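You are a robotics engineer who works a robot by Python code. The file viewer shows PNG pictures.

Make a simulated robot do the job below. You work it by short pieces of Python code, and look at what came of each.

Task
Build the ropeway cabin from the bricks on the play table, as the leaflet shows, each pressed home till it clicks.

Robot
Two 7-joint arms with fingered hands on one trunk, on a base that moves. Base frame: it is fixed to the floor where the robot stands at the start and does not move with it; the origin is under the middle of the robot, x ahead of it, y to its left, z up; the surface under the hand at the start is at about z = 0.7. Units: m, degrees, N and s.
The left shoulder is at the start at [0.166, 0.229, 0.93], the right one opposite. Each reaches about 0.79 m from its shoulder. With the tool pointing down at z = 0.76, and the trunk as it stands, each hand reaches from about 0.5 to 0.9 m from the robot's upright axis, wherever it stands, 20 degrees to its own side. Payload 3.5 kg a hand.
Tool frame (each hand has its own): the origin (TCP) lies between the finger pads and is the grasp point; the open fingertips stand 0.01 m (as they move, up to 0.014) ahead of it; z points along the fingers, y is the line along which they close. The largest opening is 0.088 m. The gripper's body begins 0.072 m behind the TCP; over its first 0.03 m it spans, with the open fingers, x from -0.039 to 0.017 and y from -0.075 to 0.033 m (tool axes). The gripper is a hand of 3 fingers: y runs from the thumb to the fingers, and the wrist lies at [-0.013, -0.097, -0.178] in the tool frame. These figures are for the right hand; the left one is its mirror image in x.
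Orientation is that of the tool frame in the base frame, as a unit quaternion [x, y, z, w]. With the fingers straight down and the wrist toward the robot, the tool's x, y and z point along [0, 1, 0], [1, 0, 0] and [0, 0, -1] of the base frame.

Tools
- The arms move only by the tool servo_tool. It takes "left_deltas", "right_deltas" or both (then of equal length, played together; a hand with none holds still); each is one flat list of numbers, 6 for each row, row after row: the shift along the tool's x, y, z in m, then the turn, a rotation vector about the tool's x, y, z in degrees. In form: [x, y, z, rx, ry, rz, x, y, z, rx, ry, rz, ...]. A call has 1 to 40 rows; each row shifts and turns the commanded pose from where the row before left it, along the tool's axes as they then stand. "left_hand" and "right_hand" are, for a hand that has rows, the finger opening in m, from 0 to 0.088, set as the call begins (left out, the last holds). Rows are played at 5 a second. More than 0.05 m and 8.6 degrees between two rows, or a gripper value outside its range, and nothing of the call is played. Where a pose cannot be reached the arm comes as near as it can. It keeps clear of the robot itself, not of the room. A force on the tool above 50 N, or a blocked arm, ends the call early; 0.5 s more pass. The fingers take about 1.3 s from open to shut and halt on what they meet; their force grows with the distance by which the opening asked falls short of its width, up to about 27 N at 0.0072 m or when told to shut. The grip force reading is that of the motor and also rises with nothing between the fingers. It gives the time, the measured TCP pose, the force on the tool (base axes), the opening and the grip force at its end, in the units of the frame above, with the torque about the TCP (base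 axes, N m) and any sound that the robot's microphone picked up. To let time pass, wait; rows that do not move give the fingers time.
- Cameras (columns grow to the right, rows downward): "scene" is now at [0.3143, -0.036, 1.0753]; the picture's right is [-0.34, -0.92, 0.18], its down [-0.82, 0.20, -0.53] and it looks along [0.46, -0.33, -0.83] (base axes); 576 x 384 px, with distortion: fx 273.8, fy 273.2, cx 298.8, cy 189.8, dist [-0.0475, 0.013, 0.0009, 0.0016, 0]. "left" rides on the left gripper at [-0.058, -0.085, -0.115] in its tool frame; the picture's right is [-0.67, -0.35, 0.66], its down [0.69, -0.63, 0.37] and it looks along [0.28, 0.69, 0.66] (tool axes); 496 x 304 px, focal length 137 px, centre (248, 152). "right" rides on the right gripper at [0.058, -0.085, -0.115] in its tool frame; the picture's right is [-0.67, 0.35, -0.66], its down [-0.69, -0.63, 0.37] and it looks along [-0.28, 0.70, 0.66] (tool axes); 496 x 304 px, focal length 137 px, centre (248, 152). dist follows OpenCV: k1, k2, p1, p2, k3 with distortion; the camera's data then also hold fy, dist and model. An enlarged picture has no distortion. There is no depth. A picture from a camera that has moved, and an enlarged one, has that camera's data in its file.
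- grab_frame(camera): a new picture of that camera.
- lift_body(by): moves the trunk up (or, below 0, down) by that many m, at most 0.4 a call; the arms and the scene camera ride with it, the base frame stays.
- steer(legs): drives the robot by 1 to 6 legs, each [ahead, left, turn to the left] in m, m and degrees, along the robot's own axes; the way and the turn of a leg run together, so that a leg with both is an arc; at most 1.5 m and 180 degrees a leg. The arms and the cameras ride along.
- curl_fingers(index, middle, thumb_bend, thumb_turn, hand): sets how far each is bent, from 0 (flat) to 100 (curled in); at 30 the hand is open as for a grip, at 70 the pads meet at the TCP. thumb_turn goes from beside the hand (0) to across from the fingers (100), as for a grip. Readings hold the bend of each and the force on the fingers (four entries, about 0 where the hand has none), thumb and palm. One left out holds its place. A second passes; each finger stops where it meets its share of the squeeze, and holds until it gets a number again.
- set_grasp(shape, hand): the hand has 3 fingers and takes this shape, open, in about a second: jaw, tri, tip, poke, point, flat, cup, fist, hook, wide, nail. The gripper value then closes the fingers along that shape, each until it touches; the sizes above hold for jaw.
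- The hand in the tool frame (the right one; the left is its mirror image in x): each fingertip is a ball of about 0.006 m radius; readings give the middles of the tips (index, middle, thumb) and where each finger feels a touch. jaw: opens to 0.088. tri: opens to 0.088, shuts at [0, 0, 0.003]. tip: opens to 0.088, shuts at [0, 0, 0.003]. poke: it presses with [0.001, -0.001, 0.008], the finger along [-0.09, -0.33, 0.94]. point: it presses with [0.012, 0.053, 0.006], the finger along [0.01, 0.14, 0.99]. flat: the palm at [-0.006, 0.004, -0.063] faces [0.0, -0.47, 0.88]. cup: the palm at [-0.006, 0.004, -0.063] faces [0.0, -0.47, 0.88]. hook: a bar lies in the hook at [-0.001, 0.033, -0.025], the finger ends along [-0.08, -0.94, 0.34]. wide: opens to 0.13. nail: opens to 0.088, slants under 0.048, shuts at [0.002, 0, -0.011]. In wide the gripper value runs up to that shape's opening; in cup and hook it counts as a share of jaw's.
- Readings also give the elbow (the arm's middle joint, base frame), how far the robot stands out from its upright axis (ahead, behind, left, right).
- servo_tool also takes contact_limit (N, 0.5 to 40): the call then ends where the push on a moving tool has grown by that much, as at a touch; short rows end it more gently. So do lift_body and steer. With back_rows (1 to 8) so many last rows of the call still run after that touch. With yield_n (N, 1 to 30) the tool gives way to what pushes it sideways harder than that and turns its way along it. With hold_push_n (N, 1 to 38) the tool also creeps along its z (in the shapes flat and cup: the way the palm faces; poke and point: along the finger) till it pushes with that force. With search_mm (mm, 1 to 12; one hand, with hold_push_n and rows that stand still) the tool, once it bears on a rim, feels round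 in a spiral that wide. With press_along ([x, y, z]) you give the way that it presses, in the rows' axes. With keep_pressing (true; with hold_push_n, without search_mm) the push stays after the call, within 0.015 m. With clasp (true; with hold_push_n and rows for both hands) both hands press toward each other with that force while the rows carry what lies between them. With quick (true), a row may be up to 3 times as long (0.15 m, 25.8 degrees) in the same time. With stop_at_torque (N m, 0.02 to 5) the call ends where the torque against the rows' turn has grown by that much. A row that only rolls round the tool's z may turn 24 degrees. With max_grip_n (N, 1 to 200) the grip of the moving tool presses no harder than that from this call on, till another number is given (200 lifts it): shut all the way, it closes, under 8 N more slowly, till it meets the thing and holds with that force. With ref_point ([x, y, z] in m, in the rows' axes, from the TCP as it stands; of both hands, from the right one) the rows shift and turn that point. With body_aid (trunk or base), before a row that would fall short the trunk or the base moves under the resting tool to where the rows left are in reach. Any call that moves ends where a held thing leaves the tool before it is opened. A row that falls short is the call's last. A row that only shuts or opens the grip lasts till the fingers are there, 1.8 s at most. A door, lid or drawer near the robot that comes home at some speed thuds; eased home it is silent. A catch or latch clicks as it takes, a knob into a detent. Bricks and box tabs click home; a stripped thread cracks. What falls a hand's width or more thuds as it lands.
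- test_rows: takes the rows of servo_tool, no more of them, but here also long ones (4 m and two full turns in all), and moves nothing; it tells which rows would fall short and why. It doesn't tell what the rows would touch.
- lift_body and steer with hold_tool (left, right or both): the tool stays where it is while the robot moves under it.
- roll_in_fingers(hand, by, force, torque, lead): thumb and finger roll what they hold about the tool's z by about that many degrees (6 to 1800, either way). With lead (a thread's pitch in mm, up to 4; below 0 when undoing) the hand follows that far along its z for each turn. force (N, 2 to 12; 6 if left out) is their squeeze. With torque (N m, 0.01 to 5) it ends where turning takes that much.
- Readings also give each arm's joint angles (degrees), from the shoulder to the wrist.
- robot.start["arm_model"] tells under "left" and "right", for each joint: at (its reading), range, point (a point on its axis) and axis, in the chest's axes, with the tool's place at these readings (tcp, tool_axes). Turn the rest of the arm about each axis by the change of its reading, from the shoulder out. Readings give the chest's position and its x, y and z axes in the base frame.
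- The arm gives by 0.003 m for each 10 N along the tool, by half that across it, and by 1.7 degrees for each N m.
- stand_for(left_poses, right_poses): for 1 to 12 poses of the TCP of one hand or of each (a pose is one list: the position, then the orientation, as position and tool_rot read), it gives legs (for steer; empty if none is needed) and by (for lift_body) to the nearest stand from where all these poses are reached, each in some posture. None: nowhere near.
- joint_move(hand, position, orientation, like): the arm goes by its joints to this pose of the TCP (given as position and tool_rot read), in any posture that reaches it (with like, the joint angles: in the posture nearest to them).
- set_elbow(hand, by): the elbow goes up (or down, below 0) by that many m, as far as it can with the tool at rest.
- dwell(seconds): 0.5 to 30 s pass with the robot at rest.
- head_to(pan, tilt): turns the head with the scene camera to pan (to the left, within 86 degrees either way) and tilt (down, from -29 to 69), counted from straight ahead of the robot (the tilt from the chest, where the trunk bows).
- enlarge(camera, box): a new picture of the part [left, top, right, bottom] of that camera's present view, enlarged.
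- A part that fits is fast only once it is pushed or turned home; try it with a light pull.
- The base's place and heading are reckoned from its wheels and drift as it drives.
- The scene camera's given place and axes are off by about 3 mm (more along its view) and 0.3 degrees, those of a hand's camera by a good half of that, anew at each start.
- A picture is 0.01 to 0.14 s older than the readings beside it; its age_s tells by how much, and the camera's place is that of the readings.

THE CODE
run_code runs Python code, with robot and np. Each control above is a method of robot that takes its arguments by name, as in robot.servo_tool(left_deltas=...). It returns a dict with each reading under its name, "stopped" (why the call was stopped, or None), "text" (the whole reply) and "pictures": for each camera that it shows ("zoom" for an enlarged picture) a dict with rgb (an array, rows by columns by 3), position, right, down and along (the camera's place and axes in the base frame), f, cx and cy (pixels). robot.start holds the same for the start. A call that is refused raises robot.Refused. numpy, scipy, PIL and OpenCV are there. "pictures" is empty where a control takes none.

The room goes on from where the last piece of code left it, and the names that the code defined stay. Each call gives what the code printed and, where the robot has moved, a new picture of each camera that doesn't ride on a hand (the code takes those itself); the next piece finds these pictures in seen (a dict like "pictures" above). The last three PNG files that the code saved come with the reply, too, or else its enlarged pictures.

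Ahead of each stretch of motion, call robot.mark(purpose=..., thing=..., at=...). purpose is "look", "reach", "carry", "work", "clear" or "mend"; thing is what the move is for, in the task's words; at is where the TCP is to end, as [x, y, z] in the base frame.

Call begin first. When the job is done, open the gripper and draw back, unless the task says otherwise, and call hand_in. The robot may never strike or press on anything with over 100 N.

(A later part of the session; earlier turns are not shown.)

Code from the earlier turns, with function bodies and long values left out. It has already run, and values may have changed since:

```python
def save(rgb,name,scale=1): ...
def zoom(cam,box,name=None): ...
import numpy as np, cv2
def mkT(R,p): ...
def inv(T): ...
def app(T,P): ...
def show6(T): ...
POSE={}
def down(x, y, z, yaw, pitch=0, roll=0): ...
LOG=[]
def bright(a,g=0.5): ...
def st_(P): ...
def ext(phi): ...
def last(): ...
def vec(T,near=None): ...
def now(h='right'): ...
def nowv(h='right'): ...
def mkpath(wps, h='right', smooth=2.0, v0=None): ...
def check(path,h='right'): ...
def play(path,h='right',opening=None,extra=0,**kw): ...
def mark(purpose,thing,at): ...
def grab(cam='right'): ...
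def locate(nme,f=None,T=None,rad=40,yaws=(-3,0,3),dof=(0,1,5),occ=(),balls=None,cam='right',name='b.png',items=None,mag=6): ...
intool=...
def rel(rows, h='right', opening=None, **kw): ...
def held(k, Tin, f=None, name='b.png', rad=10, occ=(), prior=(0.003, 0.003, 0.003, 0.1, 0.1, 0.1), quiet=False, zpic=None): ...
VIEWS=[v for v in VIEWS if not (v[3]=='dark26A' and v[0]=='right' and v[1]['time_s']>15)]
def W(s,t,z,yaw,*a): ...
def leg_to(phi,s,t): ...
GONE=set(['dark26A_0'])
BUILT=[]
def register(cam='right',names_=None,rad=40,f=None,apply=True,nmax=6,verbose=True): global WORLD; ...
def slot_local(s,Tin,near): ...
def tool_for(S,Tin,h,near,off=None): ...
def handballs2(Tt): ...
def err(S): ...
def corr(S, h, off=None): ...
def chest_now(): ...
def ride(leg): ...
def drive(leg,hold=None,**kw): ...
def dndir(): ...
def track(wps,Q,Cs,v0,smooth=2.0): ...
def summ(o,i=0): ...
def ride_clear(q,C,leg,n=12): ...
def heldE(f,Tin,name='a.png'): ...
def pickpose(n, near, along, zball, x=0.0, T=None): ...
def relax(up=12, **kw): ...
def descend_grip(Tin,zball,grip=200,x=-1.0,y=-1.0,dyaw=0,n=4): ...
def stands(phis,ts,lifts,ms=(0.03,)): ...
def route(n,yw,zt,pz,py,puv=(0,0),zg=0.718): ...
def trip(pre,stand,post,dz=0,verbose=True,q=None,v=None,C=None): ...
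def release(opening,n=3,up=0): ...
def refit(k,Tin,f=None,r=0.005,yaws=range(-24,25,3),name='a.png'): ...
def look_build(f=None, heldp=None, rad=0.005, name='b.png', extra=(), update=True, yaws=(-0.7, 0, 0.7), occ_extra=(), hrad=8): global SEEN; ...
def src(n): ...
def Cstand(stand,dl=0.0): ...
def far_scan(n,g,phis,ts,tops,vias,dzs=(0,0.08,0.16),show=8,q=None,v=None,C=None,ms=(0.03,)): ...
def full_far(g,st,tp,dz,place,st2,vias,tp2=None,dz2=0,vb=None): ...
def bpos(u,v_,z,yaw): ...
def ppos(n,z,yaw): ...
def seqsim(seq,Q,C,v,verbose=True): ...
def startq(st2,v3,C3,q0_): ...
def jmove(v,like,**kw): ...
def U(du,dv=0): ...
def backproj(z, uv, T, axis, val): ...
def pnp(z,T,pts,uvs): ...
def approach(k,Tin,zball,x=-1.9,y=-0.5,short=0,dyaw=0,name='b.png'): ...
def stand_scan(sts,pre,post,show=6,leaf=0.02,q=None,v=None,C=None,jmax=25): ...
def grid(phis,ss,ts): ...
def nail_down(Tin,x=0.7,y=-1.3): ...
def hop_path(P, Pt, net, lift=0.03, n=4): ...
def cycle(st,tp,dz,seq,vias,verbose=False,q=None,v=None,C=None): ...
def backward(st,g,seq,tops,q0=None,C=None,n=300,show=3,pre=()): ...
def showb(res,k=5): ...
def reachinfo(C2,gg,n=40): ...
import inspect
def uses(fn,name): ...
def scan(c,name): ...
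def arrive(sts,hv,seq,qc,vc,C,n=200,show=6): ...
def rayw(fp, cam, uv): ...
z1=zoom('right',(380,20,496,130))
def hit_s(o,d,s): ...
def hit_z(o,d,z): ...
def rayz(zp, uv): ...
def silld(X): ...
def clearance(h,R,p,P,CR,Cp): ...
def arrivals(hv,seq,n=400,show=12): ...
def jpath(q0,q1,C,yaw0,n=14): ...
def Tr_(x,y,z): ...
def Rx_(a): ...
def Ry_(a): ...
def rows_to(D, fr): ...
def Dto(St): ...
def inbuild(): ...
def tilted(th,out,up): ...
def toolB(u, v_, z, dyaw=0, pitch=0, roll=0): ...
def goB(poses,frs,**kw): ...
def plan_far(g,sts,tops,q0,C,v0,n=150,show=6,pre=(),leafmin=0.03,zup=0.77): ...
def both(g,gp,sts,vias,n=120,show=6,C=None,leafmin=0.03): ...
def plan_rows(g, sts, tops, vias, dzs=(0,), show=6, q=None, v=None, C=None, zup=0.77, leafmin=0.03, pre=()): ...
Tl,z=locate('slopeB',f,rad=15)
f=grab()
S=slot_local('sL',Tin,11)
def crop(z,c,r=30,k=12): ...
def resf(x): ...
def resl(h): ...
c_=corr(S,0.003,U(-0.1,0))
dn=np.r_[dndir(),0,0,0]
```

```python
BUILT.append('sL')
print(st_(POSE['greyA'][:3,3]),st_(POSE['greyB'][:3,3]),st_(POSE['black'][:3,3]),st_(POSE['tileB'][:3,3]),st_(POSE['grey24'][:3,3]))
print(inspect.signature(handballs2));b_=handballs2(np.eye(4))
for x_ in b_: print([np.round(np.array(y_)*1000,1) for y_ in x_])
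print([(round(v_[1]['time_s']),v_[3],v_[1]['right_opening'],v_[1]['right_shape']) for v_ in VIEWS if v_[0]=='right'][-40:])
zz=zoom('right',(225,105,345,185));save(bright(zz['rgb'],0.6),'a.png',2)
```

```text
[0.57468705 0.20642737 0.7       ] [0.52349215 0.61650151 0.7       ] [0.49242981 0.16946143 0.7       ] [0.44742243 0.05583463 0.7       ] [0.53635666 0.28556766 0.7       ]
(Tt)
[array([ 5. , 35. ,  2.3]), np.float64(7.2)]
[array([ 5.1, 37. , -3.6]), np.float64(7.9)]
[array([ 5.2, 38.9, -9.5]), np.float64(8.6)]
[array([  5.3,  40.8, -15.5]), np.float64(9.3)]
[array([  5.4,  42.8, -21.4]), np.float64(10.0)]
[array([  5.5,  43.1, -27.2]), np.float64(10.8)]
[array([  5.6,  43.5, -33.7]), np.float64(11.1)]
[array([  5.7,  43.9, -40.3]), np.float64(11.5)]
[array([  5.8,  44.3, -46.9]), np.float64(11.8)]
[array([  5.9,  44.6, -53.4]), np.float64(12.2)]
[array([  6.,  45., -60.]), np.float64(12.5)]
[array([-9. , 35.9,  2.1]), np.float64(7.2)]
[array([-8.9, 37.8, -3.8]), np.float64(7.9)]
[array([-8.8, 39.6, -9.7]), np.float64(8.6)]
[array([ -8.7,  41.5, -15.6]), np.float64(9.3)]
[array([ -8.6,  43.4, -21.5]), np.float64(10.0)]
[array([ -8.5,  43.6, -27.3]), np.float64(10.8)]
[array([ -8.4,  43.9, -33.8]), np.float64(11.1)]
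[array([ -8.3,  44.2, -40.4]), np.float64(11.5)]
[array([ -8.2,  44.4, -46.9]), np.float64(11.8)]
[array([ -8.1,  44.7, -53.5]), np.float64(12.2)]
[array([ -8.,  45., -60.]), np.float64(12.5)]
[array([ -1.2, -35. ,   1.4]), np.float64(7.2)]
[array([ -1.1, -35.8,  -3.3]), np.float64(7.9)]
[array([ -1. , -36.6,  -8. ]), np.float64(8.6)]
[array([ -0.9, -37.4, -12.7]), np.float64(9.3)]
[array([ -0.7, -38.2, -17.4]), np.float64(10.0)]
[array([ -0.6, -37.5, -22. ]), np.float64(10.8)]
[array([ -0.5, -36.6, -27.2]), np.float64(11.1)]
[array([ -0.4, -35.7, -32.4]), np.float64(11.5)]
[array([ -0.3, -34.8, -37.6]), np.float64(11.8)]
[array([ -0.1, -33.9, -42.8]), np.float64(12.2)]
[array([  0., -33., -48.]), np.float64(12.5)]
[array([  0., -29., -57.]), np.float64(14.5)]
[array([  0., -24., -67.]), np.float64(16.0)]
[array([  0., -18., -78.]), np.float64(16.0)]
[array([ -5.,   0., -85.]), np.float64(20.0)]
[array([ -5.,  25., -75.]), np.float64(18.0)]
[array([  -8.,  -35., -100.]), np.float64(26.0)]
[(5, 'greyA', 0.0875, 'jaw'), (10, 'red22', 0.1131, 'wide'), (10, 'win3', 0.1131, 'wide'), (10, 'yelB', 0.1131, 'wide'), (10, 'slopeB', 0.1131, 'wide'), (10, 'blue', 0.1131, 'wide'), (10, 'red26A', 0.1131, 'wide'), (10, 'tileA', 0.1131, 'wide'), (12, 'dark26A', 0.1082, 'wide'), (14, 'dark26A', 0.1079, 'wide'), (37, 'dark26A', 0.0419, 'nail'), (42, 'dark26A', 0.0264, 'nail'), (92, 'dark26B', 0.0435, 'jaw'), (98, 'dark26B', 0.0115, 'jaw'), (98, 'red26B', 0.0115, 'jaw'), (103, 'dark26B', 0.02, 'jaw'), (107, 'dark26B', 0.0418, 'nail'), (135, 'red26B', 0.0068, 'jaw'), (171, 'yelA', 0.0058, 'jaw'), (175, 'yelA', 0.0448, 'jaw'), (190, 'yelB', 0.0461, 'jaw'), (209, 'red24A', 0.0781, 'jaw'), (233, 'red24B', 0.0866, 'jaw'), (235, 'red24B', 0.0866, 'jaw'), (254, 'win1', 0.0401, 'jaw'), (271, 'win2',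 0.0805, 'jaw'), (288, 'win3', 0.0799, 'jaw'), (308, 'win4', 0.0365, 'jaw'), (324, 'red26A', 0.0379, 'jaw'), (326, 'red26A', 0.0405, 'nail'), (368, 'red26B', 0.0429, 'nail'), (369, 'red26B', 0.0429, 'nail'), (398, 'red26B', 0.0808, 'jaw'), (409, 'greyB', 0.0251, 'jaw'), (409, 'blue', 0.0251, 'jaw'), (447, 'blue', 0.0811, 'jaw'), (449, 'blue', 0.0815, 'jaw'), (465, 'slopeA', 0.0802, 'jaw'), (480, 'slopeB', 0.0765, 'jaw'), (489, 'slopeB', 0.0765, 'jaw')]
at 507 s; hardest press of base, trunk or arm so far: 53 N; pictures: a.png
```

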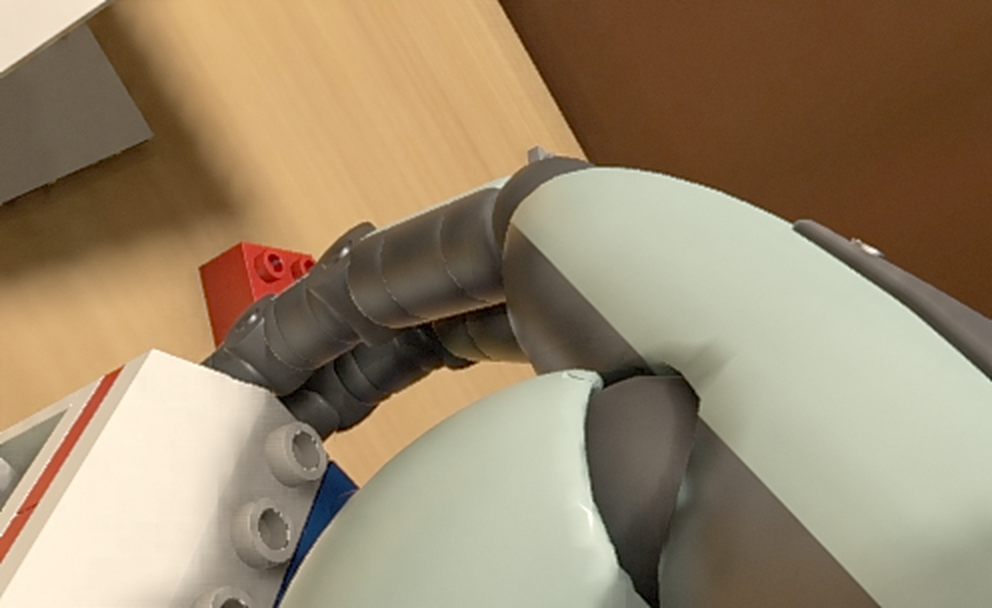

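```python
def ray_tool(zp,uv,Tw_):
    o,d=rayz(zp,uv);Ti=inv(Tw_);return app(Ti,o),Ti[:3,:3]@d
Tn_=now()
for nm,uv in (('DIP',(251,320)),('PIP',(345,252)),('MCP',(540,205))):
    o,d=ray_tool(zz,uv,Tn_);print(nm,[((o+d*(xx-o[0])/d[0])*1000).round(1) for xx in (0.010,0.012,0.014,0.016,0.018)])
print(last()['right_fingertips'],last()['right_bend'],o)
for r_ in LOG:
    if r_.get('right_shape')=='jaw' and 0.036<r_['right_opening']<0.05 and r_['time_s']>170: print(r_['time_s'],r_['right_opening'],r_['right_bend'],r_['right_fingertips'][0])
```

```text
DIP [array([ 10. ,  37.1, -10.4]), array([ 12. ,  32. , -14.8]), array([ 14. ,  26.8, -19.2]), array([ 16. ,  21.7, -23.6]), array([ 18. ,  16.6, -28. ])]
PIP [array([ 10. ,  42.4, -29.1]), array([ 12. ,  37. , -32.8]), array([ 14. ,  31.7, -36.4]), array([ 16. ,  26.3, -40. ]), array([ 18. ,  20.9, -43.6])]
MCP [array([ 10. ,  23.1, -66.8]), array([ 12. ,  18.6, -68.8]), array([ 14. ,  14. , -70.9]), array([ 16. ,   9.4, -72.9]), array([ 18. ,   4.9, -74.9])]
[[0.005, 0.035, 0.0023], [-0.009, 0.0359, 0.0021], [-0.0012, -0.035, 0.0014]] [44.0, 44.0, 50.0, 100.0] [ 0.05783578 -0.085859   -0.11546815]
175.4 0.0448 [49.0, 49.0, 50.0, 100.0] [0.005, 0.0295, 0.0034]
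176.3 0.0448 [49.0, 49.0, 50.0, 100.0] [0.005, 0.0295, 0.0034]
184.1 0.045 [49.0, 49.0, 50.0, 100.0] [0.0059, 0.0297, 0.0026]
185.8 0.0461 [49.0, 49.0, 49.0, 100.0] [0.0059, 0.0297, 0.0026]
187.7 0.0461 [49.0, 49.0, 49.0, 100.0] [0.0059, 0.0297, 0.0026]
190.0 0.0461 [49.0, 49.0, 49.0, 100.0] [0.0059, 0.0297, 0.0026]
191.2 0.0461 [49.0, 49.0, 49.0, 100.0] [0.0059, 0.0297, 0.0026]
205.6 0.0448 [49.0, 49.0, 51.0, 100.0] [0.0049, 0.0288, 0.003]
253.8 0.0401 [52.0, 52.0, 51.0, 100.0] [0.005, 0.0253, 0.0035]
254.7 0.0401 [52.0, 52.0, 51.0, 100.0] [0.005, 0.0253, 0.0035]
291.2 0.0484 [42.0, 64.0, 43.0, 99.0] [0.0046, 0.0367, 0.0031]
292.1 0.0418 [43.0, 72.0, 46.0, 100.0] [0.0066, 0.0365, 0.0025]
294.6 0.0391 [42.0, 71.0, 48.0, 99.0] [0.0055, 0.0373, 0.0024]
295.8 0.0391 [42.0, 71.0, 48.0, 99.0] [0.0055, 0.0373, 0.0024]
296.6 0.0391 [42.0, 71.0, 48.0, 99.0] [0.0055, 0.0373, 0.0024]
297.9 0.0396 [42.0, 72.0, 48.0, 99.0] [0.0064, 0.0367, 0.0032]
305.0 0.0365 [54.0, 54.0, 52.0, 100.0] [0.0046, 0.0244, 0.0023]
307.8 0.0365 [54.0, 54.0, 52.0, 100.0] [0.0046, 0.0244, 0.0023]
308.8 0.0365 [54.0, 54.0, 52.0, 100.0] [0.0046, 0.0244, 0.0023]
324.0 0.0379 [53.0, 53.0, 53.0, 100.0] [0.0043, 0.025, 0.0024]
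336.4 0.0445 [51.0, 51.0, 48.0, 100.0] [0.0054, 0.026, 0.0028]
337.2 0.0416 [51.0, 51.0, 51.0, 100.0] [0.0054, 0.0261, 0.0029]
348.0 0.0375 [52.0, 51.0, 53.0, 100.0] [0.0045, 0.0255, 0.0044]
402.3 0.0462 [49.0, 49.0, 50.0, 100.0] [0.0048, 0.0296, 0.0029]
403.1 0.0462 [49.0, 49.0, 50.0, 100.0] [0.0048, 0.0296, 0.0029]
at 507 s; hardest press of base, trunk or arm so far: 53 N; pictures: none, as the robot has not moved
```

```python
g=pickpose('greyA',4,True,0.013);g[4]=-7;print(g,st_(g[:3]))
gs=g.copy();gs[0]-=0.03   # for the reach test only: keep my coarse wall model out of it
v=nowv()
sts=[(ph,round(float(-(ext(ph)+0.03)),3),t) for ph in (0,10,20,30,40) for t in (0.14,0.22,0.30,0.36)]
print([(s_[0],s_[1]) for s_ in sts[::4]])
C,q=chest_now();res=[]
for st in sts:
    leg=leg_to(*st);M=ride(leg);top=np.array(W(0.47,0.21,0.85,4.3,0,0));carry=vec(inv(M)@down(*top),top[3]-leg[2])
    o1,p1=track([(v[0]+0.003,v[1]-0.004,0.845,v[3]),tuple(carry)],q[None],C[None],v);rc=ride_clear(o1['Q'][0],C,leg,n=8)
    o2,p2=track([(g[0]-0.03,g[1],0.78,g[3],-7,0),tuple(g)],o1['Q'],(M@C)[None],top)
    if o2['err'][0]<0.002: print(st,np.round(leg,2),st_(carry[:3]).round(2),'up: leaf %.3f mar %.0f'%(o1['leaf'][0],o1['mar'][0]),rc,'\n    ',summ(o2))
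```

```text
[ 0.82273863 -0.33486905  0.716       4.31200533 -7.          0.        ] [0.57518898 0.20754006 0.716     ]
[(0, -0.232), (10, -0.245), (20, -0.254), (30, -0.262), (40, -0.263)]
(20, -0.254, 0.36) [ 0.16 -0.01 -0.68] [0.32 0.17 0.85] up: leaf 0.035 mar 61 [0.144 0.08  0.03 ] 
     err 0.001 leaf 0.166 self 0.195 wall 0.014 mar 62 j4 3 jump 17 q [ 71.  39. -59.  17.  91. -30.   6.] elbow z 0.98
(30, -0.262, 0.22) [ 0.09 -0.15  9.32] [0.32 0.19 0.85] up: leaf 0.035 mar 61 [0.128 0.08  0.03 ] 
     err 0.000 leaf 0.166 self 0.206 wall 0.014 mar 68 j4 19 jump 14 q [ 69.  45. -68.  33.  68. -34.  48.] elbow z 0.99
(30, -0.262, 0.3) [ 0.12 -0.07  9.32] [0.3  0.11 0.85] up: leaf 0.035 mar 61 [0.16  0.079 0.03 ] 
     err 0.001 leaf 0.166 self 0.224 wall 0.014 mar 64 j4 28 jump 13 q [ 64.  56. -68.  42.  72. -30.  44.] elbow z 0.99
(30, -0.262, 0.36) [ 0.15 -0.02  9.32] [0.29 0.05 0.85] up: leaf 0.035 mar 55 [0.161 0.079 0.03 ] 
     err 0.000 leaf 0.166 self 0.232 wall 0.013 mar 56 j4 28 jump 13 q [ 60.  61. -68.  42.  84. -26.  30.] elbow z 1.00
(40, -0.263, 0.14) [ 0.03 -0.22 19.32] [0.31 0.14 0.85] up: leaf 0.035 mar 61 [0.154 0.08  0.03 ] 
     err 0.001 leaf 0.167 self 0.220 wall 0.014 mar 70 j4 29 jump 13 q [ 65.  53. -69.  43.  60. -39.  67.] elbow z 0.99
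(40, -0.263, 0.22) [ 0.07 -0.15 19.32] [0.28 0.06 0.85] up: leaf 0.035 mar 56 [0.161 0.079 0.03 ] 
     err 0.000 leaf 0.166 self 0.237 wall 0.014 mar 58 j4 39 jump 12 q [ 59.  65. -70.  53.  61. -33.  67.] elbow z 1.01
(40, -0.263, 0.3) [ 0.11 -0.08 19.32] [ 0.26 -0.01  0.85] up: leaf 0.035 mar 45 [0.161 0.079 0.03 ] 
     err 0.000 leaf 0.166 self 0.247 wall 0.014 mar 47 j4 42 jump 11 q [ 55.  74. -74.  56.  67. -24.  60.] elbow z 1.03
(40, -0.263, 0.36) [ 0.14 -0.03 19.32] [ 0.24 -0.07  0.85] up: leaf 0.035 mar 38 [0.161 0.079 0.03 ] 
     err 0.001 leaf 0.166 self 0.251 wall 0.014 mar 40 j4 40 jump 12 q [ 53.  78. -79.  54.  82. -15.  44.] elbow z 1.04
at 507 s; hardest press of base, trunk or arm so far: 53 N; pictures: none, as the robot has not moved
```

```python
st=(30,-0.262,0.30);leg=leg_to(*st);M=ride(leg);top=np.array(W(0.47,0.21,0.85,4.3,0,0));carry=vec(inv(M)@down(*top),top[3]-leg[2])
mark('clear','white slope',bpos(-30,0,145,0)[:3])
r=release(0.086,n=3)
v=nowv();pth=mkpath([(v[0]+0.003,v[1]-0.004,0.845,v[3]),tuple(carry)]);o=check(pth);assert o['ok'] and o['leaf'].min()>0.03
k_=int(np.argmax(pth[:,2]>0.83))+1;print(k_,len(pth))
mark('reach','grey 2x2 brick',g[:3])
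r=play(pth,max_grip_n=200)
C,q=chest_now();leg=leg_to(*st);rc=ride_clear(q,C,leg,n=12);print(rc);assert rc[0]>0.04 and rc[1]>0.04 and rc[2]>0.02
r=drive(leg)
f=grab();register(f=f)
Tl,z=locate('greyA',f,rad=25);print(st_(Tl[:3,3]))
```

```text
t=508.3 stop=None | tcp [ 404.8 -168.4  784.7] ypr [10.18  1.14 -1.68] | F [-0.5, -0.5, 0.1] M [-0.03, 0.0, -0.04] | open 0.0835 grip 0.0 ff [0.1, 0.0, 0.1, 0.0, 0.0, 0.1]
   q [71.2, 61.2, -74.5, 117.8, 61.6, -88.3, 111.6] elbow [0.273, -0.4643, 1.035] clear [0.036, 0.131, 0.229] chest [-0.1073, -0.1117, 1.0898] tips [[0.0045, 0.0492, 0.0017], [-0.0082, 0.0481, 0.0028], [-0.0005, -0.0499, 0.0006]]
   * right joints allow a turn about the tool's z of : [40.0, -300.0]
   * hardest press of base, trunk or arm so far : 53 N
   * stops so far : 1
sim: rows 10 ikerr 0.0002 leaf 0.037@0 table/wall 0.141 self 0.230 jointmargin 23(j4) q_end [ 69.  85. -68.  93.  77. -59.  74.] elbow [ 0.208 -0.555  1.101]
test: every row is in reach
Traceback (most recent call last):
  File "code402", line 5, in <module>
    k_=int(np.argmax(pth[:,2]>0.83))+1;print(k_,len(pth))
                     ~~~^^^^^
TypeError: list indices must be integers or slices, not tuple
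at 508 s; hardest press of base, trunk or arm so far: 53 N; pictures: scene
```

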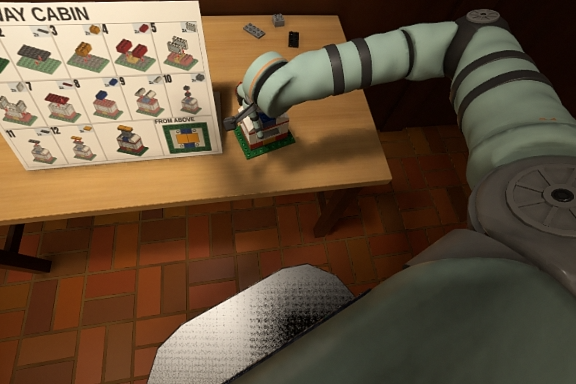

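```python
mark('reach','grey 2x2 brick',g[:3])
r=play(pth,max_grip_n=200)
C,q=chest_now();leg=leg_to(*st);rc=ride_clear(q,C,leg,n=12);print(rc);assert rc[0]>0.04 and rc[1]>0.04 and rc[2]>0.02
r=drive(leg)
f=grab();register(f=f)
Tl,z=locate('greyA',f,rad=25);print(st_(Tl[:3,3]))
save(bright(f['rgb'],0.6),'a.png',2)
```

```text
t=510.8 stop=None | tcp [ 540.9 -402.6  849.5] ypr [-5.25  0.17  0.32] | F [0.7, -0.5, -0.4] M [0.0, 0.01, 0.01] | open 0.0835 grip 0.0 ff [0.0, 0.0, 0.0, 0.1, 0.0, 0.0]
   q [67.6, 85.3, -66.4, 93.5, 76.9, -59.5, 74.5] elbow [0.2097, -0.5483, 1.1032] clear [0.208, 0.195, 0.25] chest [-0.1072, -0.1134, 1.0911] tips [[0.0045, 0.0492, 0.0017], [-0.0082, 0.0481, 0.0028], [-0.0002, -0.0494, 0.0017]]
   * right joints allow a turn about the tool's z of : [90.0, -100.0]
   * hardest press of base, trunk or arm so far : 53 N
   * stops so far : 1
[0.159 0.081 0.03 ]
t=512.7 stop=None | tcp [ 718.6 -320.4  850.8] ypr [3.99 0.08 0.08] | F [-0.2, -0.8, 0.4] M [0.0, 0.0, 0.01] | open 0.0835 grip 0.1 ff [0.1, 0.1, 0.0, 0.1, 0.0, 0.0]
   q [67.6, 85.4, -66.4, 93.9, 76.3, -59.6, 75.0] elbow [0.4171, -0.5182, 1.104] clear [0.161, 0.079, 0.25] chest [0.0324, -0.1371, 1.0919] tips [[0.0045, 0.0492, 0.0017], [-0.0082, 0.0481, 0.0028], [-0.0002, -0.0494, 0.0017]]
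   * hardest press of base, trunk or arm so far : 53 N
   * stops so far : 1
   stand [29.784 -0.263  0.297]
reg [('black', 0.8, 0.87, [0.2, -1.1], -0.89), ('grey24', 0.91, 0.94, [-0.6, -0.3], -0.19), ('greyA', 0.91, 0.96, [-0.8, -0.5], -0.38), ('tileB', 1.14, 1.0, [-1.0, -0.3], -0.3)]
shift mm [-0.6 -0.5] yaw -0.06 resid 0.9
greyA score 0.87 xyz(mm) [ 821.94 -335.86  700.  ] ypr [3.99 0.   0.  ] shift [-0.2  0.1  0. ] frac 0.97 rms 0.37 
   6dof xyz(mm) [ 822.61 -336.08  699.36] ypr [ 4.03 -0.5  -0.21] sd [0.47 0.17 0.62 0.31 0.34 0.25] 0.34
[0.57450249 0.20646386 0.7       ]
at 513 s; hardest press of base, trunk or arm so far: 53 N; pictures: scene, b.png, a.png
```

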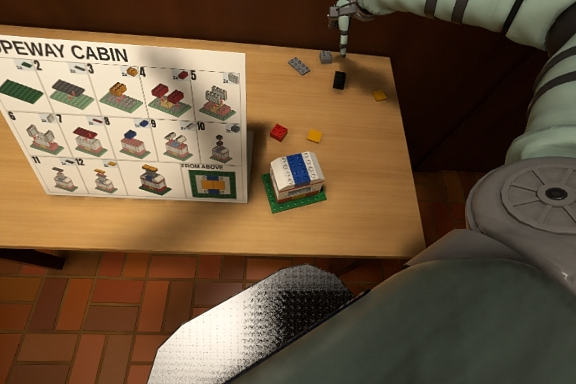

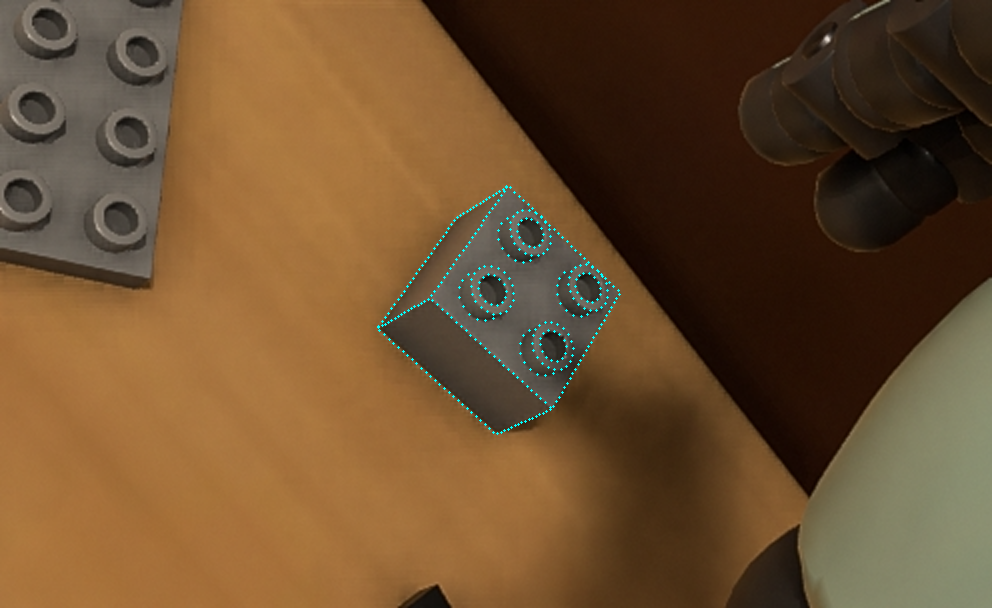

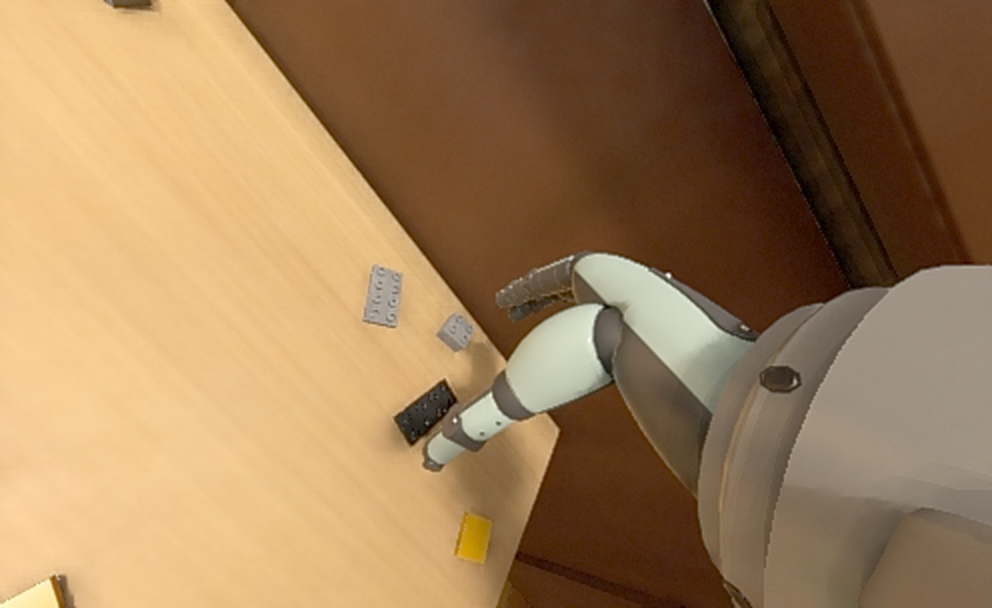

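```python
za=zoom('right',(330,0,460,110));save(bright(za['rgb'],0.45),'a.png',2)
for uv in [(423,0),(808,494)]: print('table edge',hit_z(*rayz(z,uv),0.7).round(4))
for uv in [(705,0),(845,283)]:
    o,d=rayw(f,'right',(np.array(uv)+.5)/2-.5);print([hit_s(o,d,s_).round(4) for s_ in (0.62,0.64)],st_(o).round(3))
for uv in [(415,363),(992,516)]: print('old',[hit_s(*rayz(z1,uv),s_).round(4) for s_ in (0.62,0.64)])
o,d=rayw(f,'right',(np.array((520,553))+.5)/2-.5);print('floor line',hit_z(o,d,0.0).round(3))
```

```text
table edge [0.6168 0.2651 0.7   ]
table edge [0.6166 0.1243 0.7   ]
[array([0.62  , 0.2926, 1.0009]), array([0.64  , 0.2959, 1.0038])] [0.378 0.253 0.965]
[array([0.62  , 0.1019, 0.9997]), array([0.64  , 0.0895, 1.0025])] [0.378 0.253 0.965]
old [array([0.62 , 1.204, 0.99 ]), array([0.64  , 1.311 , 1.0036])]
old [array([0.62  , 0.7791, 0.9923]), array([0.64  , 0.8203, 1.0061])]
floor line [ 0.709 -0.687  0.   ]
at 513 s; hardest press of base, trunk or arm so far: 53 N; pictures: a.png
```

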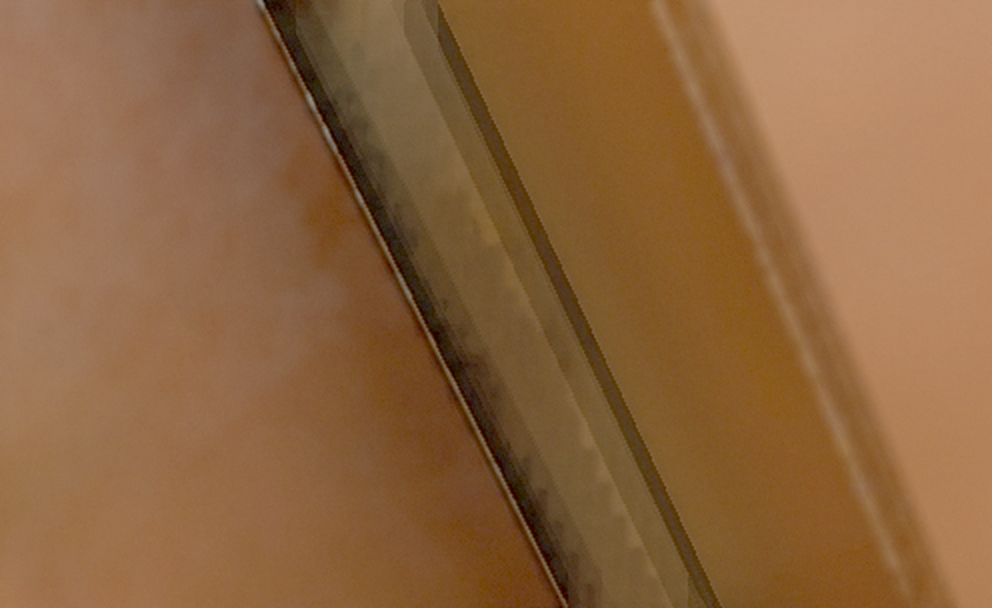

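```python
POSE['greyA']=Tl;g=pickpose('greyA',4,True,0.014)
pth=mkpath([(g[0]-0.05,g[1]+0.004,0.795,g[3]),(g[0]-0.012,g[1],0.762,g[3]),(g[0]-0.001,g[1],0.745,g[3])],smooth=2.0);o=check(pth);assert o['ok']
r=play(pth,opening=0.045)
f=grab();Tl,z=locate('greyA',f,rad=15);Tin=intool(Tl,z);print(show6(Tin),show6(intool(z['fit6'],z)))
```

```text
sim: rows 6 ikerr 0.0002 leaf 0.166@0 table/wall 0.010 self 0.226 jointmargin 41(j4) q_end [ 67.  58. -66.  43.  85. -43.  38.] elbow [ 0.462 -0.423  1.013]
test: every row is in reach
t=514.4 stop=None | tcp [ 820.6 -333.9  745.5] ypr [ 4.21 -0.42  0.22] | F [-9.5, 0.3, 3.0] M [-0.03, -0.48, 0.0] | open 0.0434 grip 0.1 ff [0.0, 9.6, 0.0, 0.0, 0.0, 0.1]
   q [66.7, 58.0, -65.0, 43.1, 83.6, -42.5, 37.9] elbow [0.4567, -0.4149, 1.0161] clear [0.253, 0.011, 0.226] chest [0.0306, -0.1368, 1.0918] tips [[0.0051, 0.0284, 0.0028], [-0.0091, 0.0244, 0.0025], [-0.0004, -0.0291, 0.0027]]
   * right_touch : [None, [-0.0107, 0.0512, -0.0291], None]
   * right joints allow a turn about the tool's z of : [50.0, 0.0]
   * hardest press of base, trunk or arm so far : 53 N
   * stops so far : 1
greyA score 0.94 xyz(mm) [ 821.9  -336.02  700.  ] ypr [4.04 0.   0.  ] shift [-0.  -0.2  0. ] frac 0.98 rms 0.64 
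   6dof xyz(mm) [ 822.69 -336.44  698.82] ypr [ 4.09 -0.13 -0.17] sd [0.2  0.1  0.32 0.22 0.25 0.16] 0.47
xyz(mm) [-2.45  1.58 45.8 ] ypr [ 90.15  -0.56 179.85] xyz(mm) [-2.93  2.33 46.99] ypr [ 90.11  -0.44 179.67]
at 514 s; hardest press of base, trunk or arm so far: 53 N; pictures: scene, b.png
```

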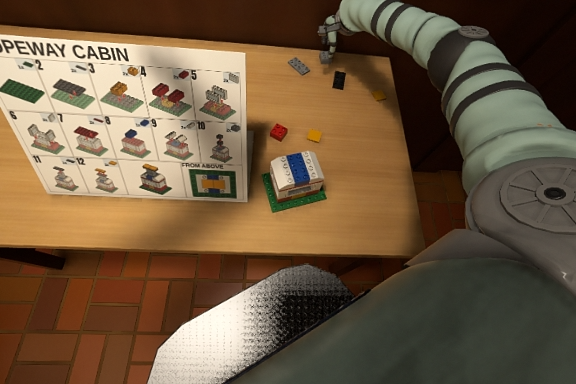

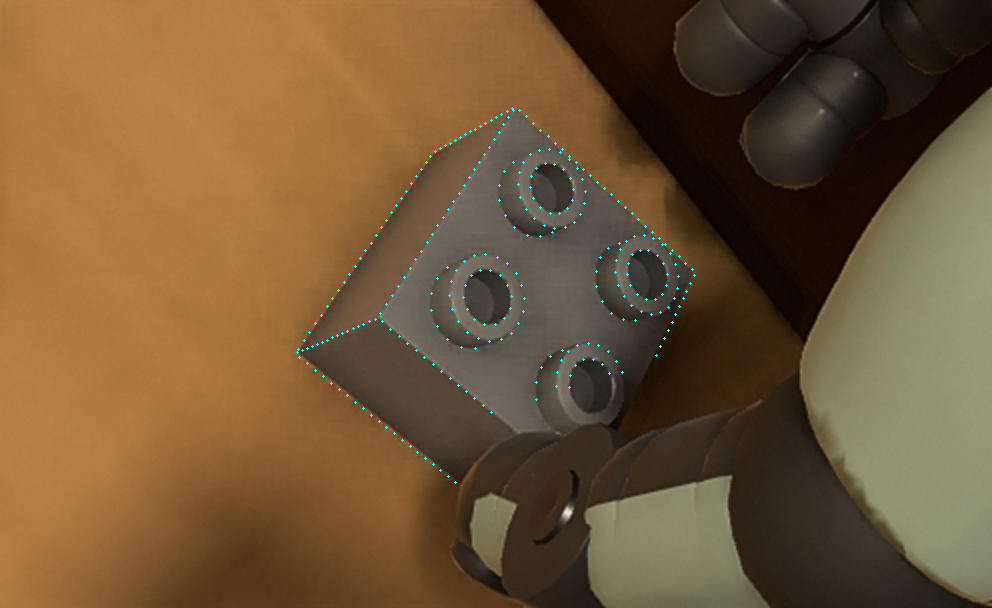

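```python
Tin[:3,3]=(Tin[:3,3]+intool(z['fit6'],z)[:3,3])/2
def tool_on(Tin,yaw,pitch,zc,x,y,up=0,back=0):
    # tool pose (in the present tool frame) that has the part's axis point at height zc at tool (x,y,3 mm)
    R=down(0,0,0,yaw,pitch)[:3,:3];P=np.array([0,0,zc/1000])-R@np.array([x,y,3])/1000+np.array([-back*np.cos(np.radians(yaw)),-back*np.sin(np.radians(yaw)),up])/1000
    return Tin@mkT(R,P)
D1=tool_on(Tin,0,-7,13,-1.5,1.2,up=24,back=1.5);D2=tool_on(Tin,0,-7,13,-1.5,1.2,up=13)
rw=rows_to(D1,[1,1])+rows_to(inv(D1)@D2,[1,0.7]);print(np.round(rw,1))
r=rel(rw,opening=0.040)
Tin=inv(D2)@Tin;Tin,z=held('b22',Tin)
for t in last()['right_fingertips']: print((app(inv(Tin),t)*1000).round(1))
```

```text
[[-0.5 -0.4  3.3 -3.2 -0.1  0.1]
 [-0.5 -0.5  3.2 -3.2 -0.1  0.1]
 [ 0.   0.1  6.5  0.   0.   0. ]
 [ 0.   0.1  4.6  0.   0.   0. ]]
t=515.5 stop=None | tcp [ 822.5 -335.2  727.9] ypr [ 3.97 -6.65 -0.13] | F [-2.5, -0.7, 1.3] M [0.02, -0.17, 0.01] | open 0.0396 grip 0.0 ff [0.0, 2.7, 0.0, 0.0, 0.1, 0.0]
   q [63.5, 59.3, -67.2, 47.9, 69.2, -33.4, 49.2] elbow [0.4553, -0.4276, 1.0072] clear [0.255, 0.013, 0.229] chest [0.0315, -0.1367, 1.0917] tips [[0.0049, 0.0248, 0.0029], [-0.0095, 0.0258, 0.003], [0.0005, -0.0266, 0.0034]]
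   * right_touch : [None, [-0.0108, 0.0522, -0.0286], None]
   * right joints allow a turn about the tool's z of : [50.0, 0.0]
   * hardest press of base, trunk or arm so far : 53 N
   * stops so far : 1
held b22 xyz(mm) [-1.42 -3.23 29.05] ypr [ 89.8   -6.69 179.91] sd [0.25 0.11 0.29 0.18 0.26 0.15] frac 1.0 rms 0.52
[24.8  6.2 29.2]
[25.8 -8.2 29.2]
[-26.2   2.   22.8]
at 516 s; hardest press of base, trunk or arm so far: 53 N; pictures: scene, b.png
```

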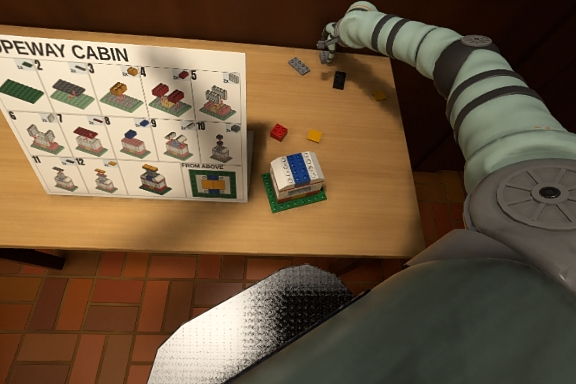

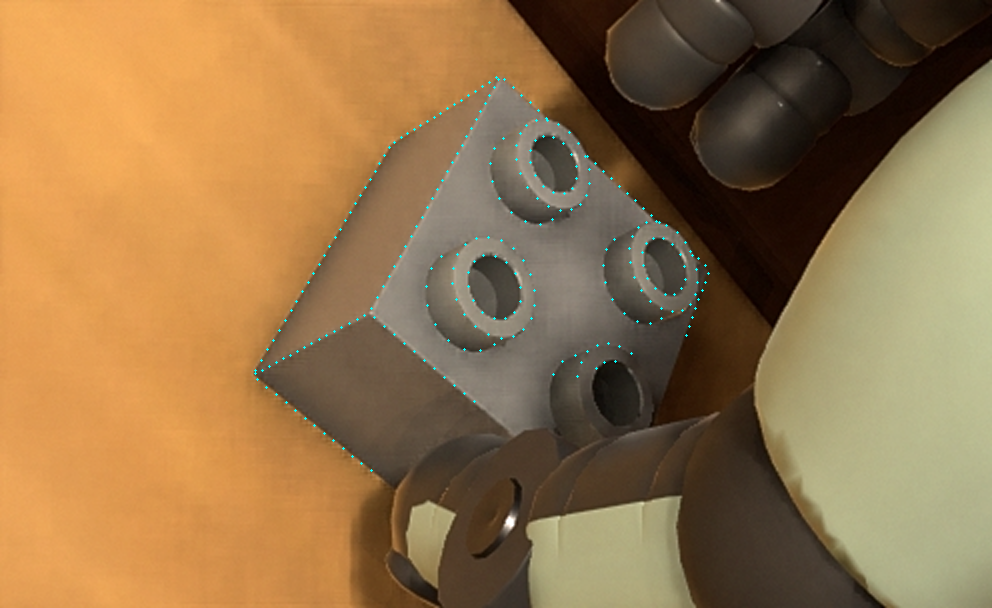

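```python
Rb=Tin[:3,:3];d1=Rb@np.array([-1.9,0,-3]);d2=Rb@np.array([0,0,-10.6])
r=rel([d1,d2*0.65,d2*0.35])
r=rel([(0,0,0)]*3,opening=0.0,max_grip_n=12)
Tin=Tr_(*(-(d1+d2)))@Tin;Tin,z=held('b22',Tin);print(r.get('right_touch'))
for t in last()['right_fingertips']: print((app(inv(Tin),t)*1000).round(1))
```

```text
t=517.0 stop=None | tcp [ 820.1 -334.3  713.5] ypr [ 3.96 -6.32 -0.28] | F [0.3, -0.9, -0.2] M [0.01, -0.02, 0.02] | open 0.0399 grip 0.0 ff [0.0, 0.1, 0.1, 0.0, 0.0, 0.0]
   q [62.8, 57.6, -67.2, 45.9, 68.7, -32.0, 48.5] elbow [0.454, -0.4229, 1.0] clear [0.254, 0.016, 0.226] chest [0.0321, -0.1372, 1.091] tips [[0.0049, 0.0248, 0.0029], [-0.0098, 0.0261, 0.004], [0.0005, -0.0266, 0.0034]]
   * right joints allow a turn about the tool's z of : [50.0, 0.0]
   * hardest press of base, trunk or arm so far : 53 N
   * stops so far : 1
t=518.3 stop=None | tcp [ 820.1 -334.3  713.4] ypr [ 3.96 -6.32 -0.28] | F [1.2, 0.5, -0.5] M [-0.01, 0.01, 0.0] | open 0.0293 grip 12.3 ff [7.0, 3.9, 0.0, 0.1, 10.9, 0.1]
   q [62.8, 57.6, -67.2, 45.9, 68.7, -32.0, 48.5] elbow [0.454, -0.4229, 1.0] clear [0.254, 0.016, 0.226] chest [0.0322, -0.1372, 1.091] tips [[0.0046, 0.0195, 0.0032], [-0.0088, 0.0195, 0.0032], [-0.0004, -0.0203, 0.0021]]
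   * left_mean force : [-0.23, 0.29, -0.23]
   * right_mean force : [0.06, -0.01, 0.21]
   * right_touch : [[0.0044, 0.0162, 0.0012], [-0.0093, 0.0156, 0.0014], [0.0004, -0.016, 0.0028]]
   * right joints allow a turn about the tool's z of : [50.0, 0.0]
   * hardest press of base, trunk or arm so far : 53 N
   * stops so far : 1
held b22 xyz(mm) [-2.   -1.3  13.81] ypr [  89.06   -6.14 -179.34] sd [0.34 0.14 0.33 0.18 0.28 0.17] frac 0.97 rms 0.51
[[0.0044, 0.0162, 0.0012], [-0.0093, 0.0156, 0.0014], [0.0004, -0.016, 0.0028]]
[19.6  6.4 12.7]
[19.4 -7.  12.8]
[-20.1   2.    9.6]
at 518 s; hardest press of base, trunk or arm so far: 53 N; pictures: scene, b.png
```

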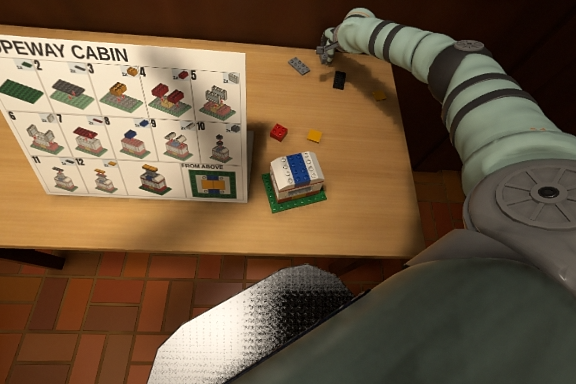

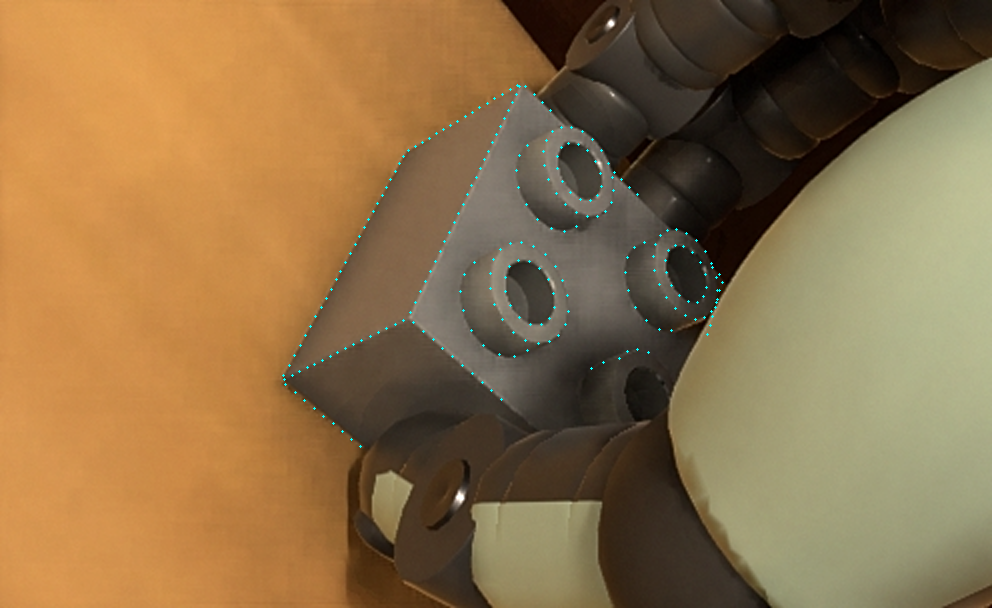

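```python
Rb=Tin[:3,:3];d1=Rb@np.array([-0.3,0,3.2])
r=rel([(0,0,0),d1*0.6,d1*0.4],opening=0.037)
r=rel([(0,0,0)]*2,opening=0.0,max_grip_n=12)
Tin=Tr_(*(-d1))@Tin;Tin,z=held('b22',Tin);print(r.get('right_touch'))
for t in last()['right_fingertips']: print((app(inv(Tin),t)*1000).round(1))
v=nowv();lift=[(v[0]-0.006,v[1],0.735,v[3],v[4],0),(v[0]-0.04,v[1],0.79,v[3],v[4],0),W(0.47,0.21,0.86,v[3],v[4],0)]
S=slot_local('g1',Tin,11);tv=tool_for(S,Tin,0.016,11);print(show6(S),tv)
post=[bpos(20,10,160,11)+(-6,0),tuple(tv),bpos(0,0,108,10.5)+(-6,0),bpos(0,0,170,10.5)]
res=stand_scan(grid((20,25,30),(-0.36,-0.39,-0.42,-0.45),(0.24,0.28,0.32)),lift,post,leaf=0.025,jmax=35)
```

```text
t=519.9 stop=None | tcp [ 820.7 -334.1  717.1] ypr [ 3.96 -6.32 -0.28] | F [0.3, 0.3, 1.3] M [-0.02, 0.0, -0.01] | open 0.0368 grip 0.2 ff [0.1, 0.0, 0.0, 0.1, 0.0, 0.0]
   q [63.0, 58.0, -67.0, 46.6, 68.7, -32.6, 48.9] elbow [0.4543, -0.4254, 1.0027] clear [0.255, 0.015, 0.227] chest [0.0321, -0.1372, 1.091] tips [[0.005, 0.0242, 0.0032], [-0.0095, 0.0245, 0.0035], [0.0007, -0.0253, 0.0012]]
   * right joints allow a turn about the tool's z of : [50.0, 0.0]
   * hardest press of base, trunk or arm so far : 53 N
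   * stops so far : 1
t=521.0 stop=None | tcp [ 820.7 -334.2  717. ] ypr [ 3.96 -6.32 -0.28] | F [0.9, -0.2, -0.6] M [-0.01, 0.06, -0.03] | open 0.0279 grip 11.9 ff [5.6, 3.6, 0.0, 0.0, 9.2, 0.0]
   q [62.9, 58.0, -67.0, 46.6, 68.7, -32.5, 48.9] elbow [0.4543, -0.4254, 1.0027] clear [0.255, 0.015, 0.227] chest [0.0321, -0.1372, 1.091] tips [[0.0053, 0.0207, 0.0029], [-0.0087, 0.0203, 0.0028], [-0.0003, -0.0198, 0.0015]]
   * left_mean force : [-0.01, -0.07, 0.01]
   * right_mean force : [0.17, -0.21, 0.17]
   * right_touch : [[0.0047, 0.0164, 0.0034], [-0.0092, 0.0154, 0.0034], [-0.0002, -0.015, 0.0033]]
   * right joints allow a turn about the tool's z of : [50.0, 0.0]
   * hardest press of base, trunk or arm so far : 53 N
   * stops so far : 1
held b22 xyz(mm) [-2.6  -1.36 18.13] ypr [ 90.51  -6.14 179.87] sd [0.3  0.13 0.31 0.19 0.29 0.17] frac 0.96 rms 0.51
[[0.0047, 0.0164, 0.0034], [-0.0092, 0.0154, 0.0034], [-0.0002, -0.015, 0.0033]]
[20.2  8.1 17.5]
[19.9 -5.9 17.6]
[-20.1   2.1  14.6]
xyz(mm) [ 0.  0. 96.] ypr [90.  0.  0.] [ 0.40802812 -0.1944324   0.83017493 11.37402977 -6.14533073  0.07152703]
pre err 0.001 leaf 0.155 self 0.231 wall 0.020 mar 60 j4 37 jump 14 q [ 64.  87. -63.  99.  67. -58.  82.] elbow z 1.10
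36 ok of 36
  0.064 (20, -0.36, 0.24) [-0.11 -0.01 -9.84] [0.155 0.079 0.031] [0.348 0.029 0.86 ] 
      err 0.000 leaf 0.068 self 0.195 wall 0.181 mar 48 j4 17 jump 8 q [  79.   56.  -67.  125.   79. -107.  122.] elbow z 1.05
  0.064 (20, -0.39, 0.24) [-0.14  0.   -9.84] [0.155 0.079 0.031] [0.318 0.029 0.86 ] 
      err 0.000 leaf 0.068 self 0.220 wall 0.179 mar 55 j4 23 jump 8 q [  79.   57.  -67.  119.   77. -101.  115.] elbow z 1.06
  0.063 (25, -0.39, 0.24) [-0.14  0.01 -4.84] [0.155 0.079 0.031] [0.333 0.091 0.86 ] 
      err 0.000 leaf 0.068 self 0.216 wall 0.179 mar 52 j4 18 jump 8 q [  76.   64.  -66.  124.   78. -102.  118.] elbow z 1.06
  0.063 (20, -0.39, 0.28) [-0.12  0.04 -9.84] [0.155 0.079 0.031] [0.318 0.069 0.86 ] 
      err 0.000 leaf 0.068 self 0.217 wall 0.180 mar 58 j4 18 jump 8 q [ 76.  65. -65. 124.  76. -97. 112.] elbow z 1.06
  0.063 (20, -0.42, 0.24) [-0.17  0.01 -9.84] [0.155 0.079 0.031] [0.288 0.029 0.86 ] 
      err 0.000 leaf 0.068 self 0.220 wall 0.178 mar 60 j4 28 jump 7 q [ 80.  57. -66. 113.  76. -96. 108.] elbow z 1.06
  0.063 (20, -0.42, 0.28) [-0.15  0.05 -9.84] [0.155 0.079 0.031] [0.288 0.069 0.86 ] 
      err 0.000 leaf 0.068 self 0.230 wall 0.179 mar 60 j4 24 jump 8 q [ 77.  64. -65. 118.  75. -93. 106.] elbow z 1.07
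at 521 s; hardest press of base, trunk or arm so far: 53 N; pictures: scene, b.png
```

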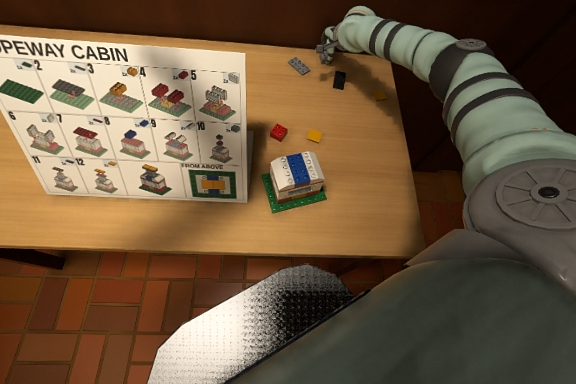

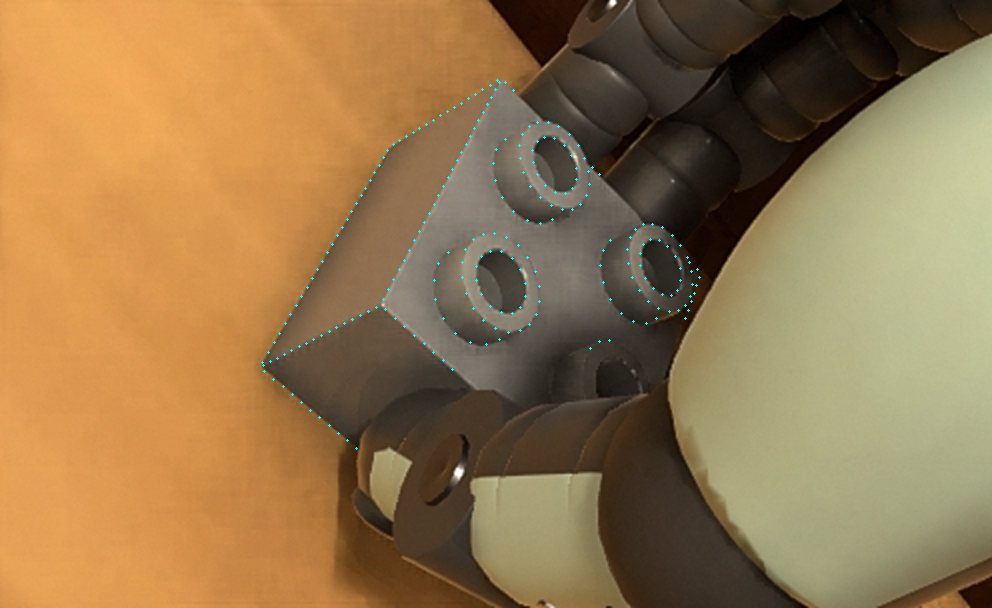

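```python
GONE.add('greyA') if isinstance(GONE,set) else GONE.append('greyA')
st=(20,-0.39,0.28)
mark('carry','grey 2x2 brick',tv[:3])
pth=mkpath(lift);o=check(pth);assert o['ok']
r=play(pth)
Tin,z=held('b22',Tin,name=None);assert r['right_opening']>0.02
C,q=chest_now();leg=leg_to(*st);rc=ride_clear(q,C,leg,n=12);print(rc);assert rc[0]>0.04 and rc[1]>0.04 and rc[2]>0.02
r=drive(leg)
f=grab();register(f=f);Tin,z=held('b22',Tin,f)
```

```text
sim: rows 6 ikerr 0.0000 leaf 0.155@5 table/wall 0.020 self 0.230 jointmargin 45(j4) q_end [ 64.  87. -63.  99.  67. -58.  82.] elbow [ 0.405 -0.536  1.099]
test: every row is in reach
t=522.7 stop=None | tcp [ 717.5 -320.9  859.4] ypr [ 3.91 -6.58  0.28] | F [-0.8, -0.5, -0.2] M [0.01, 0.0, -0.01] | open 0.0262 grip 12.2 ff [6.8, 4.0, 0.0, 0.0, 10.6, 0.0]
   q [63.6, 88.0, -63.3, 99.8, 65.5, -57.6, 83.3] elbow [0.4053, -0.53, 1.1072] clear [0.155, 0.081, 0.252] chest [0.032, -0.1374, 1.0905] tips [[0.0054, 0.0187, 0.0035], [-0.0087, 0.0203, 0.0028], [0.0, -0.0206, 0.0023]]
   * right_touch : [[0.0048, 0.016, 0.0024], [-0.0087, 0.0163, 0.0025], [0.0003, -0.0154, 0.0027]]
   * right joints allow a turn about the tool's z of : [80.0, -20.0]
   * hardest press of base, trunk or arm so far : 53 N
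   * stops so far : 1
held b22 xyz(mm) [-2.71 -1.81 18.07] ypr [ 90.1   -5.18 178.65] sd [0.29 0.12 0.3  0.19 0.3  0.17] frac 0.99 rms 0.48
[0.155 0.081 0.031]
t=524.6 stop=None | tcp [ 551.7 -442.4  859.5] ypr [-5.83 -6.56  0.35] | F [-0.6, 0.1, -0.4] M [-0.01, -0.05, 0.04] | open 0.0262 grip 12.2 ff [6.7, 4.0, 0.1, 0.0, 10.7, 0.1]
   q [63.6, 87.9, -63.3, 99.6, 65.7, -57.6, 83.0] elbow [0.2113, -0.5985, 1.1058] clear [0.245, 0.205, 0.252] chest [-0.0939, -0.1474, 1.0908] tips [[0.0054, 0.0187, 0.0035], [-0.0087, 0.0203, 0.0028], [0.0, -0.0206, 0.0023]]
   * right_touch : [[0.0056, 0.0166, 0.0029], [-0.0093, 0.016, 0.0031], [0.0, -0.0163, 0.003]]
   * hardest press of base, trunk or arm so far : 53 N
   * stops so far : 1
   stand [19.842 -0.388  0.287]
reg [('tileA', 1.01, 0.87, [2.1, 0.2], 0.25), ('tileB', 1.09, 0.98, [1.7, 0.9], -0.04), ('black', 0.82, 0.86, [2.5, 0.2], -0.68), ('grey24', 0.83, 0.92, [1.6, 1.0], 0.05)]
shift mm [2.  0.6] yaw 0.09 resid 0.7
held b22 xyz(mm) [-2.8  -1.77 18.17] ypr [ 90.19  -5.17 178.52] sd [0.3  0.19 0.34 0.19 0.31 0.17] frac 0.99 rms 0.53
at 525 s; hardest press of base, trunk or arm so far: 53 N; pictures: scene, b.png
```

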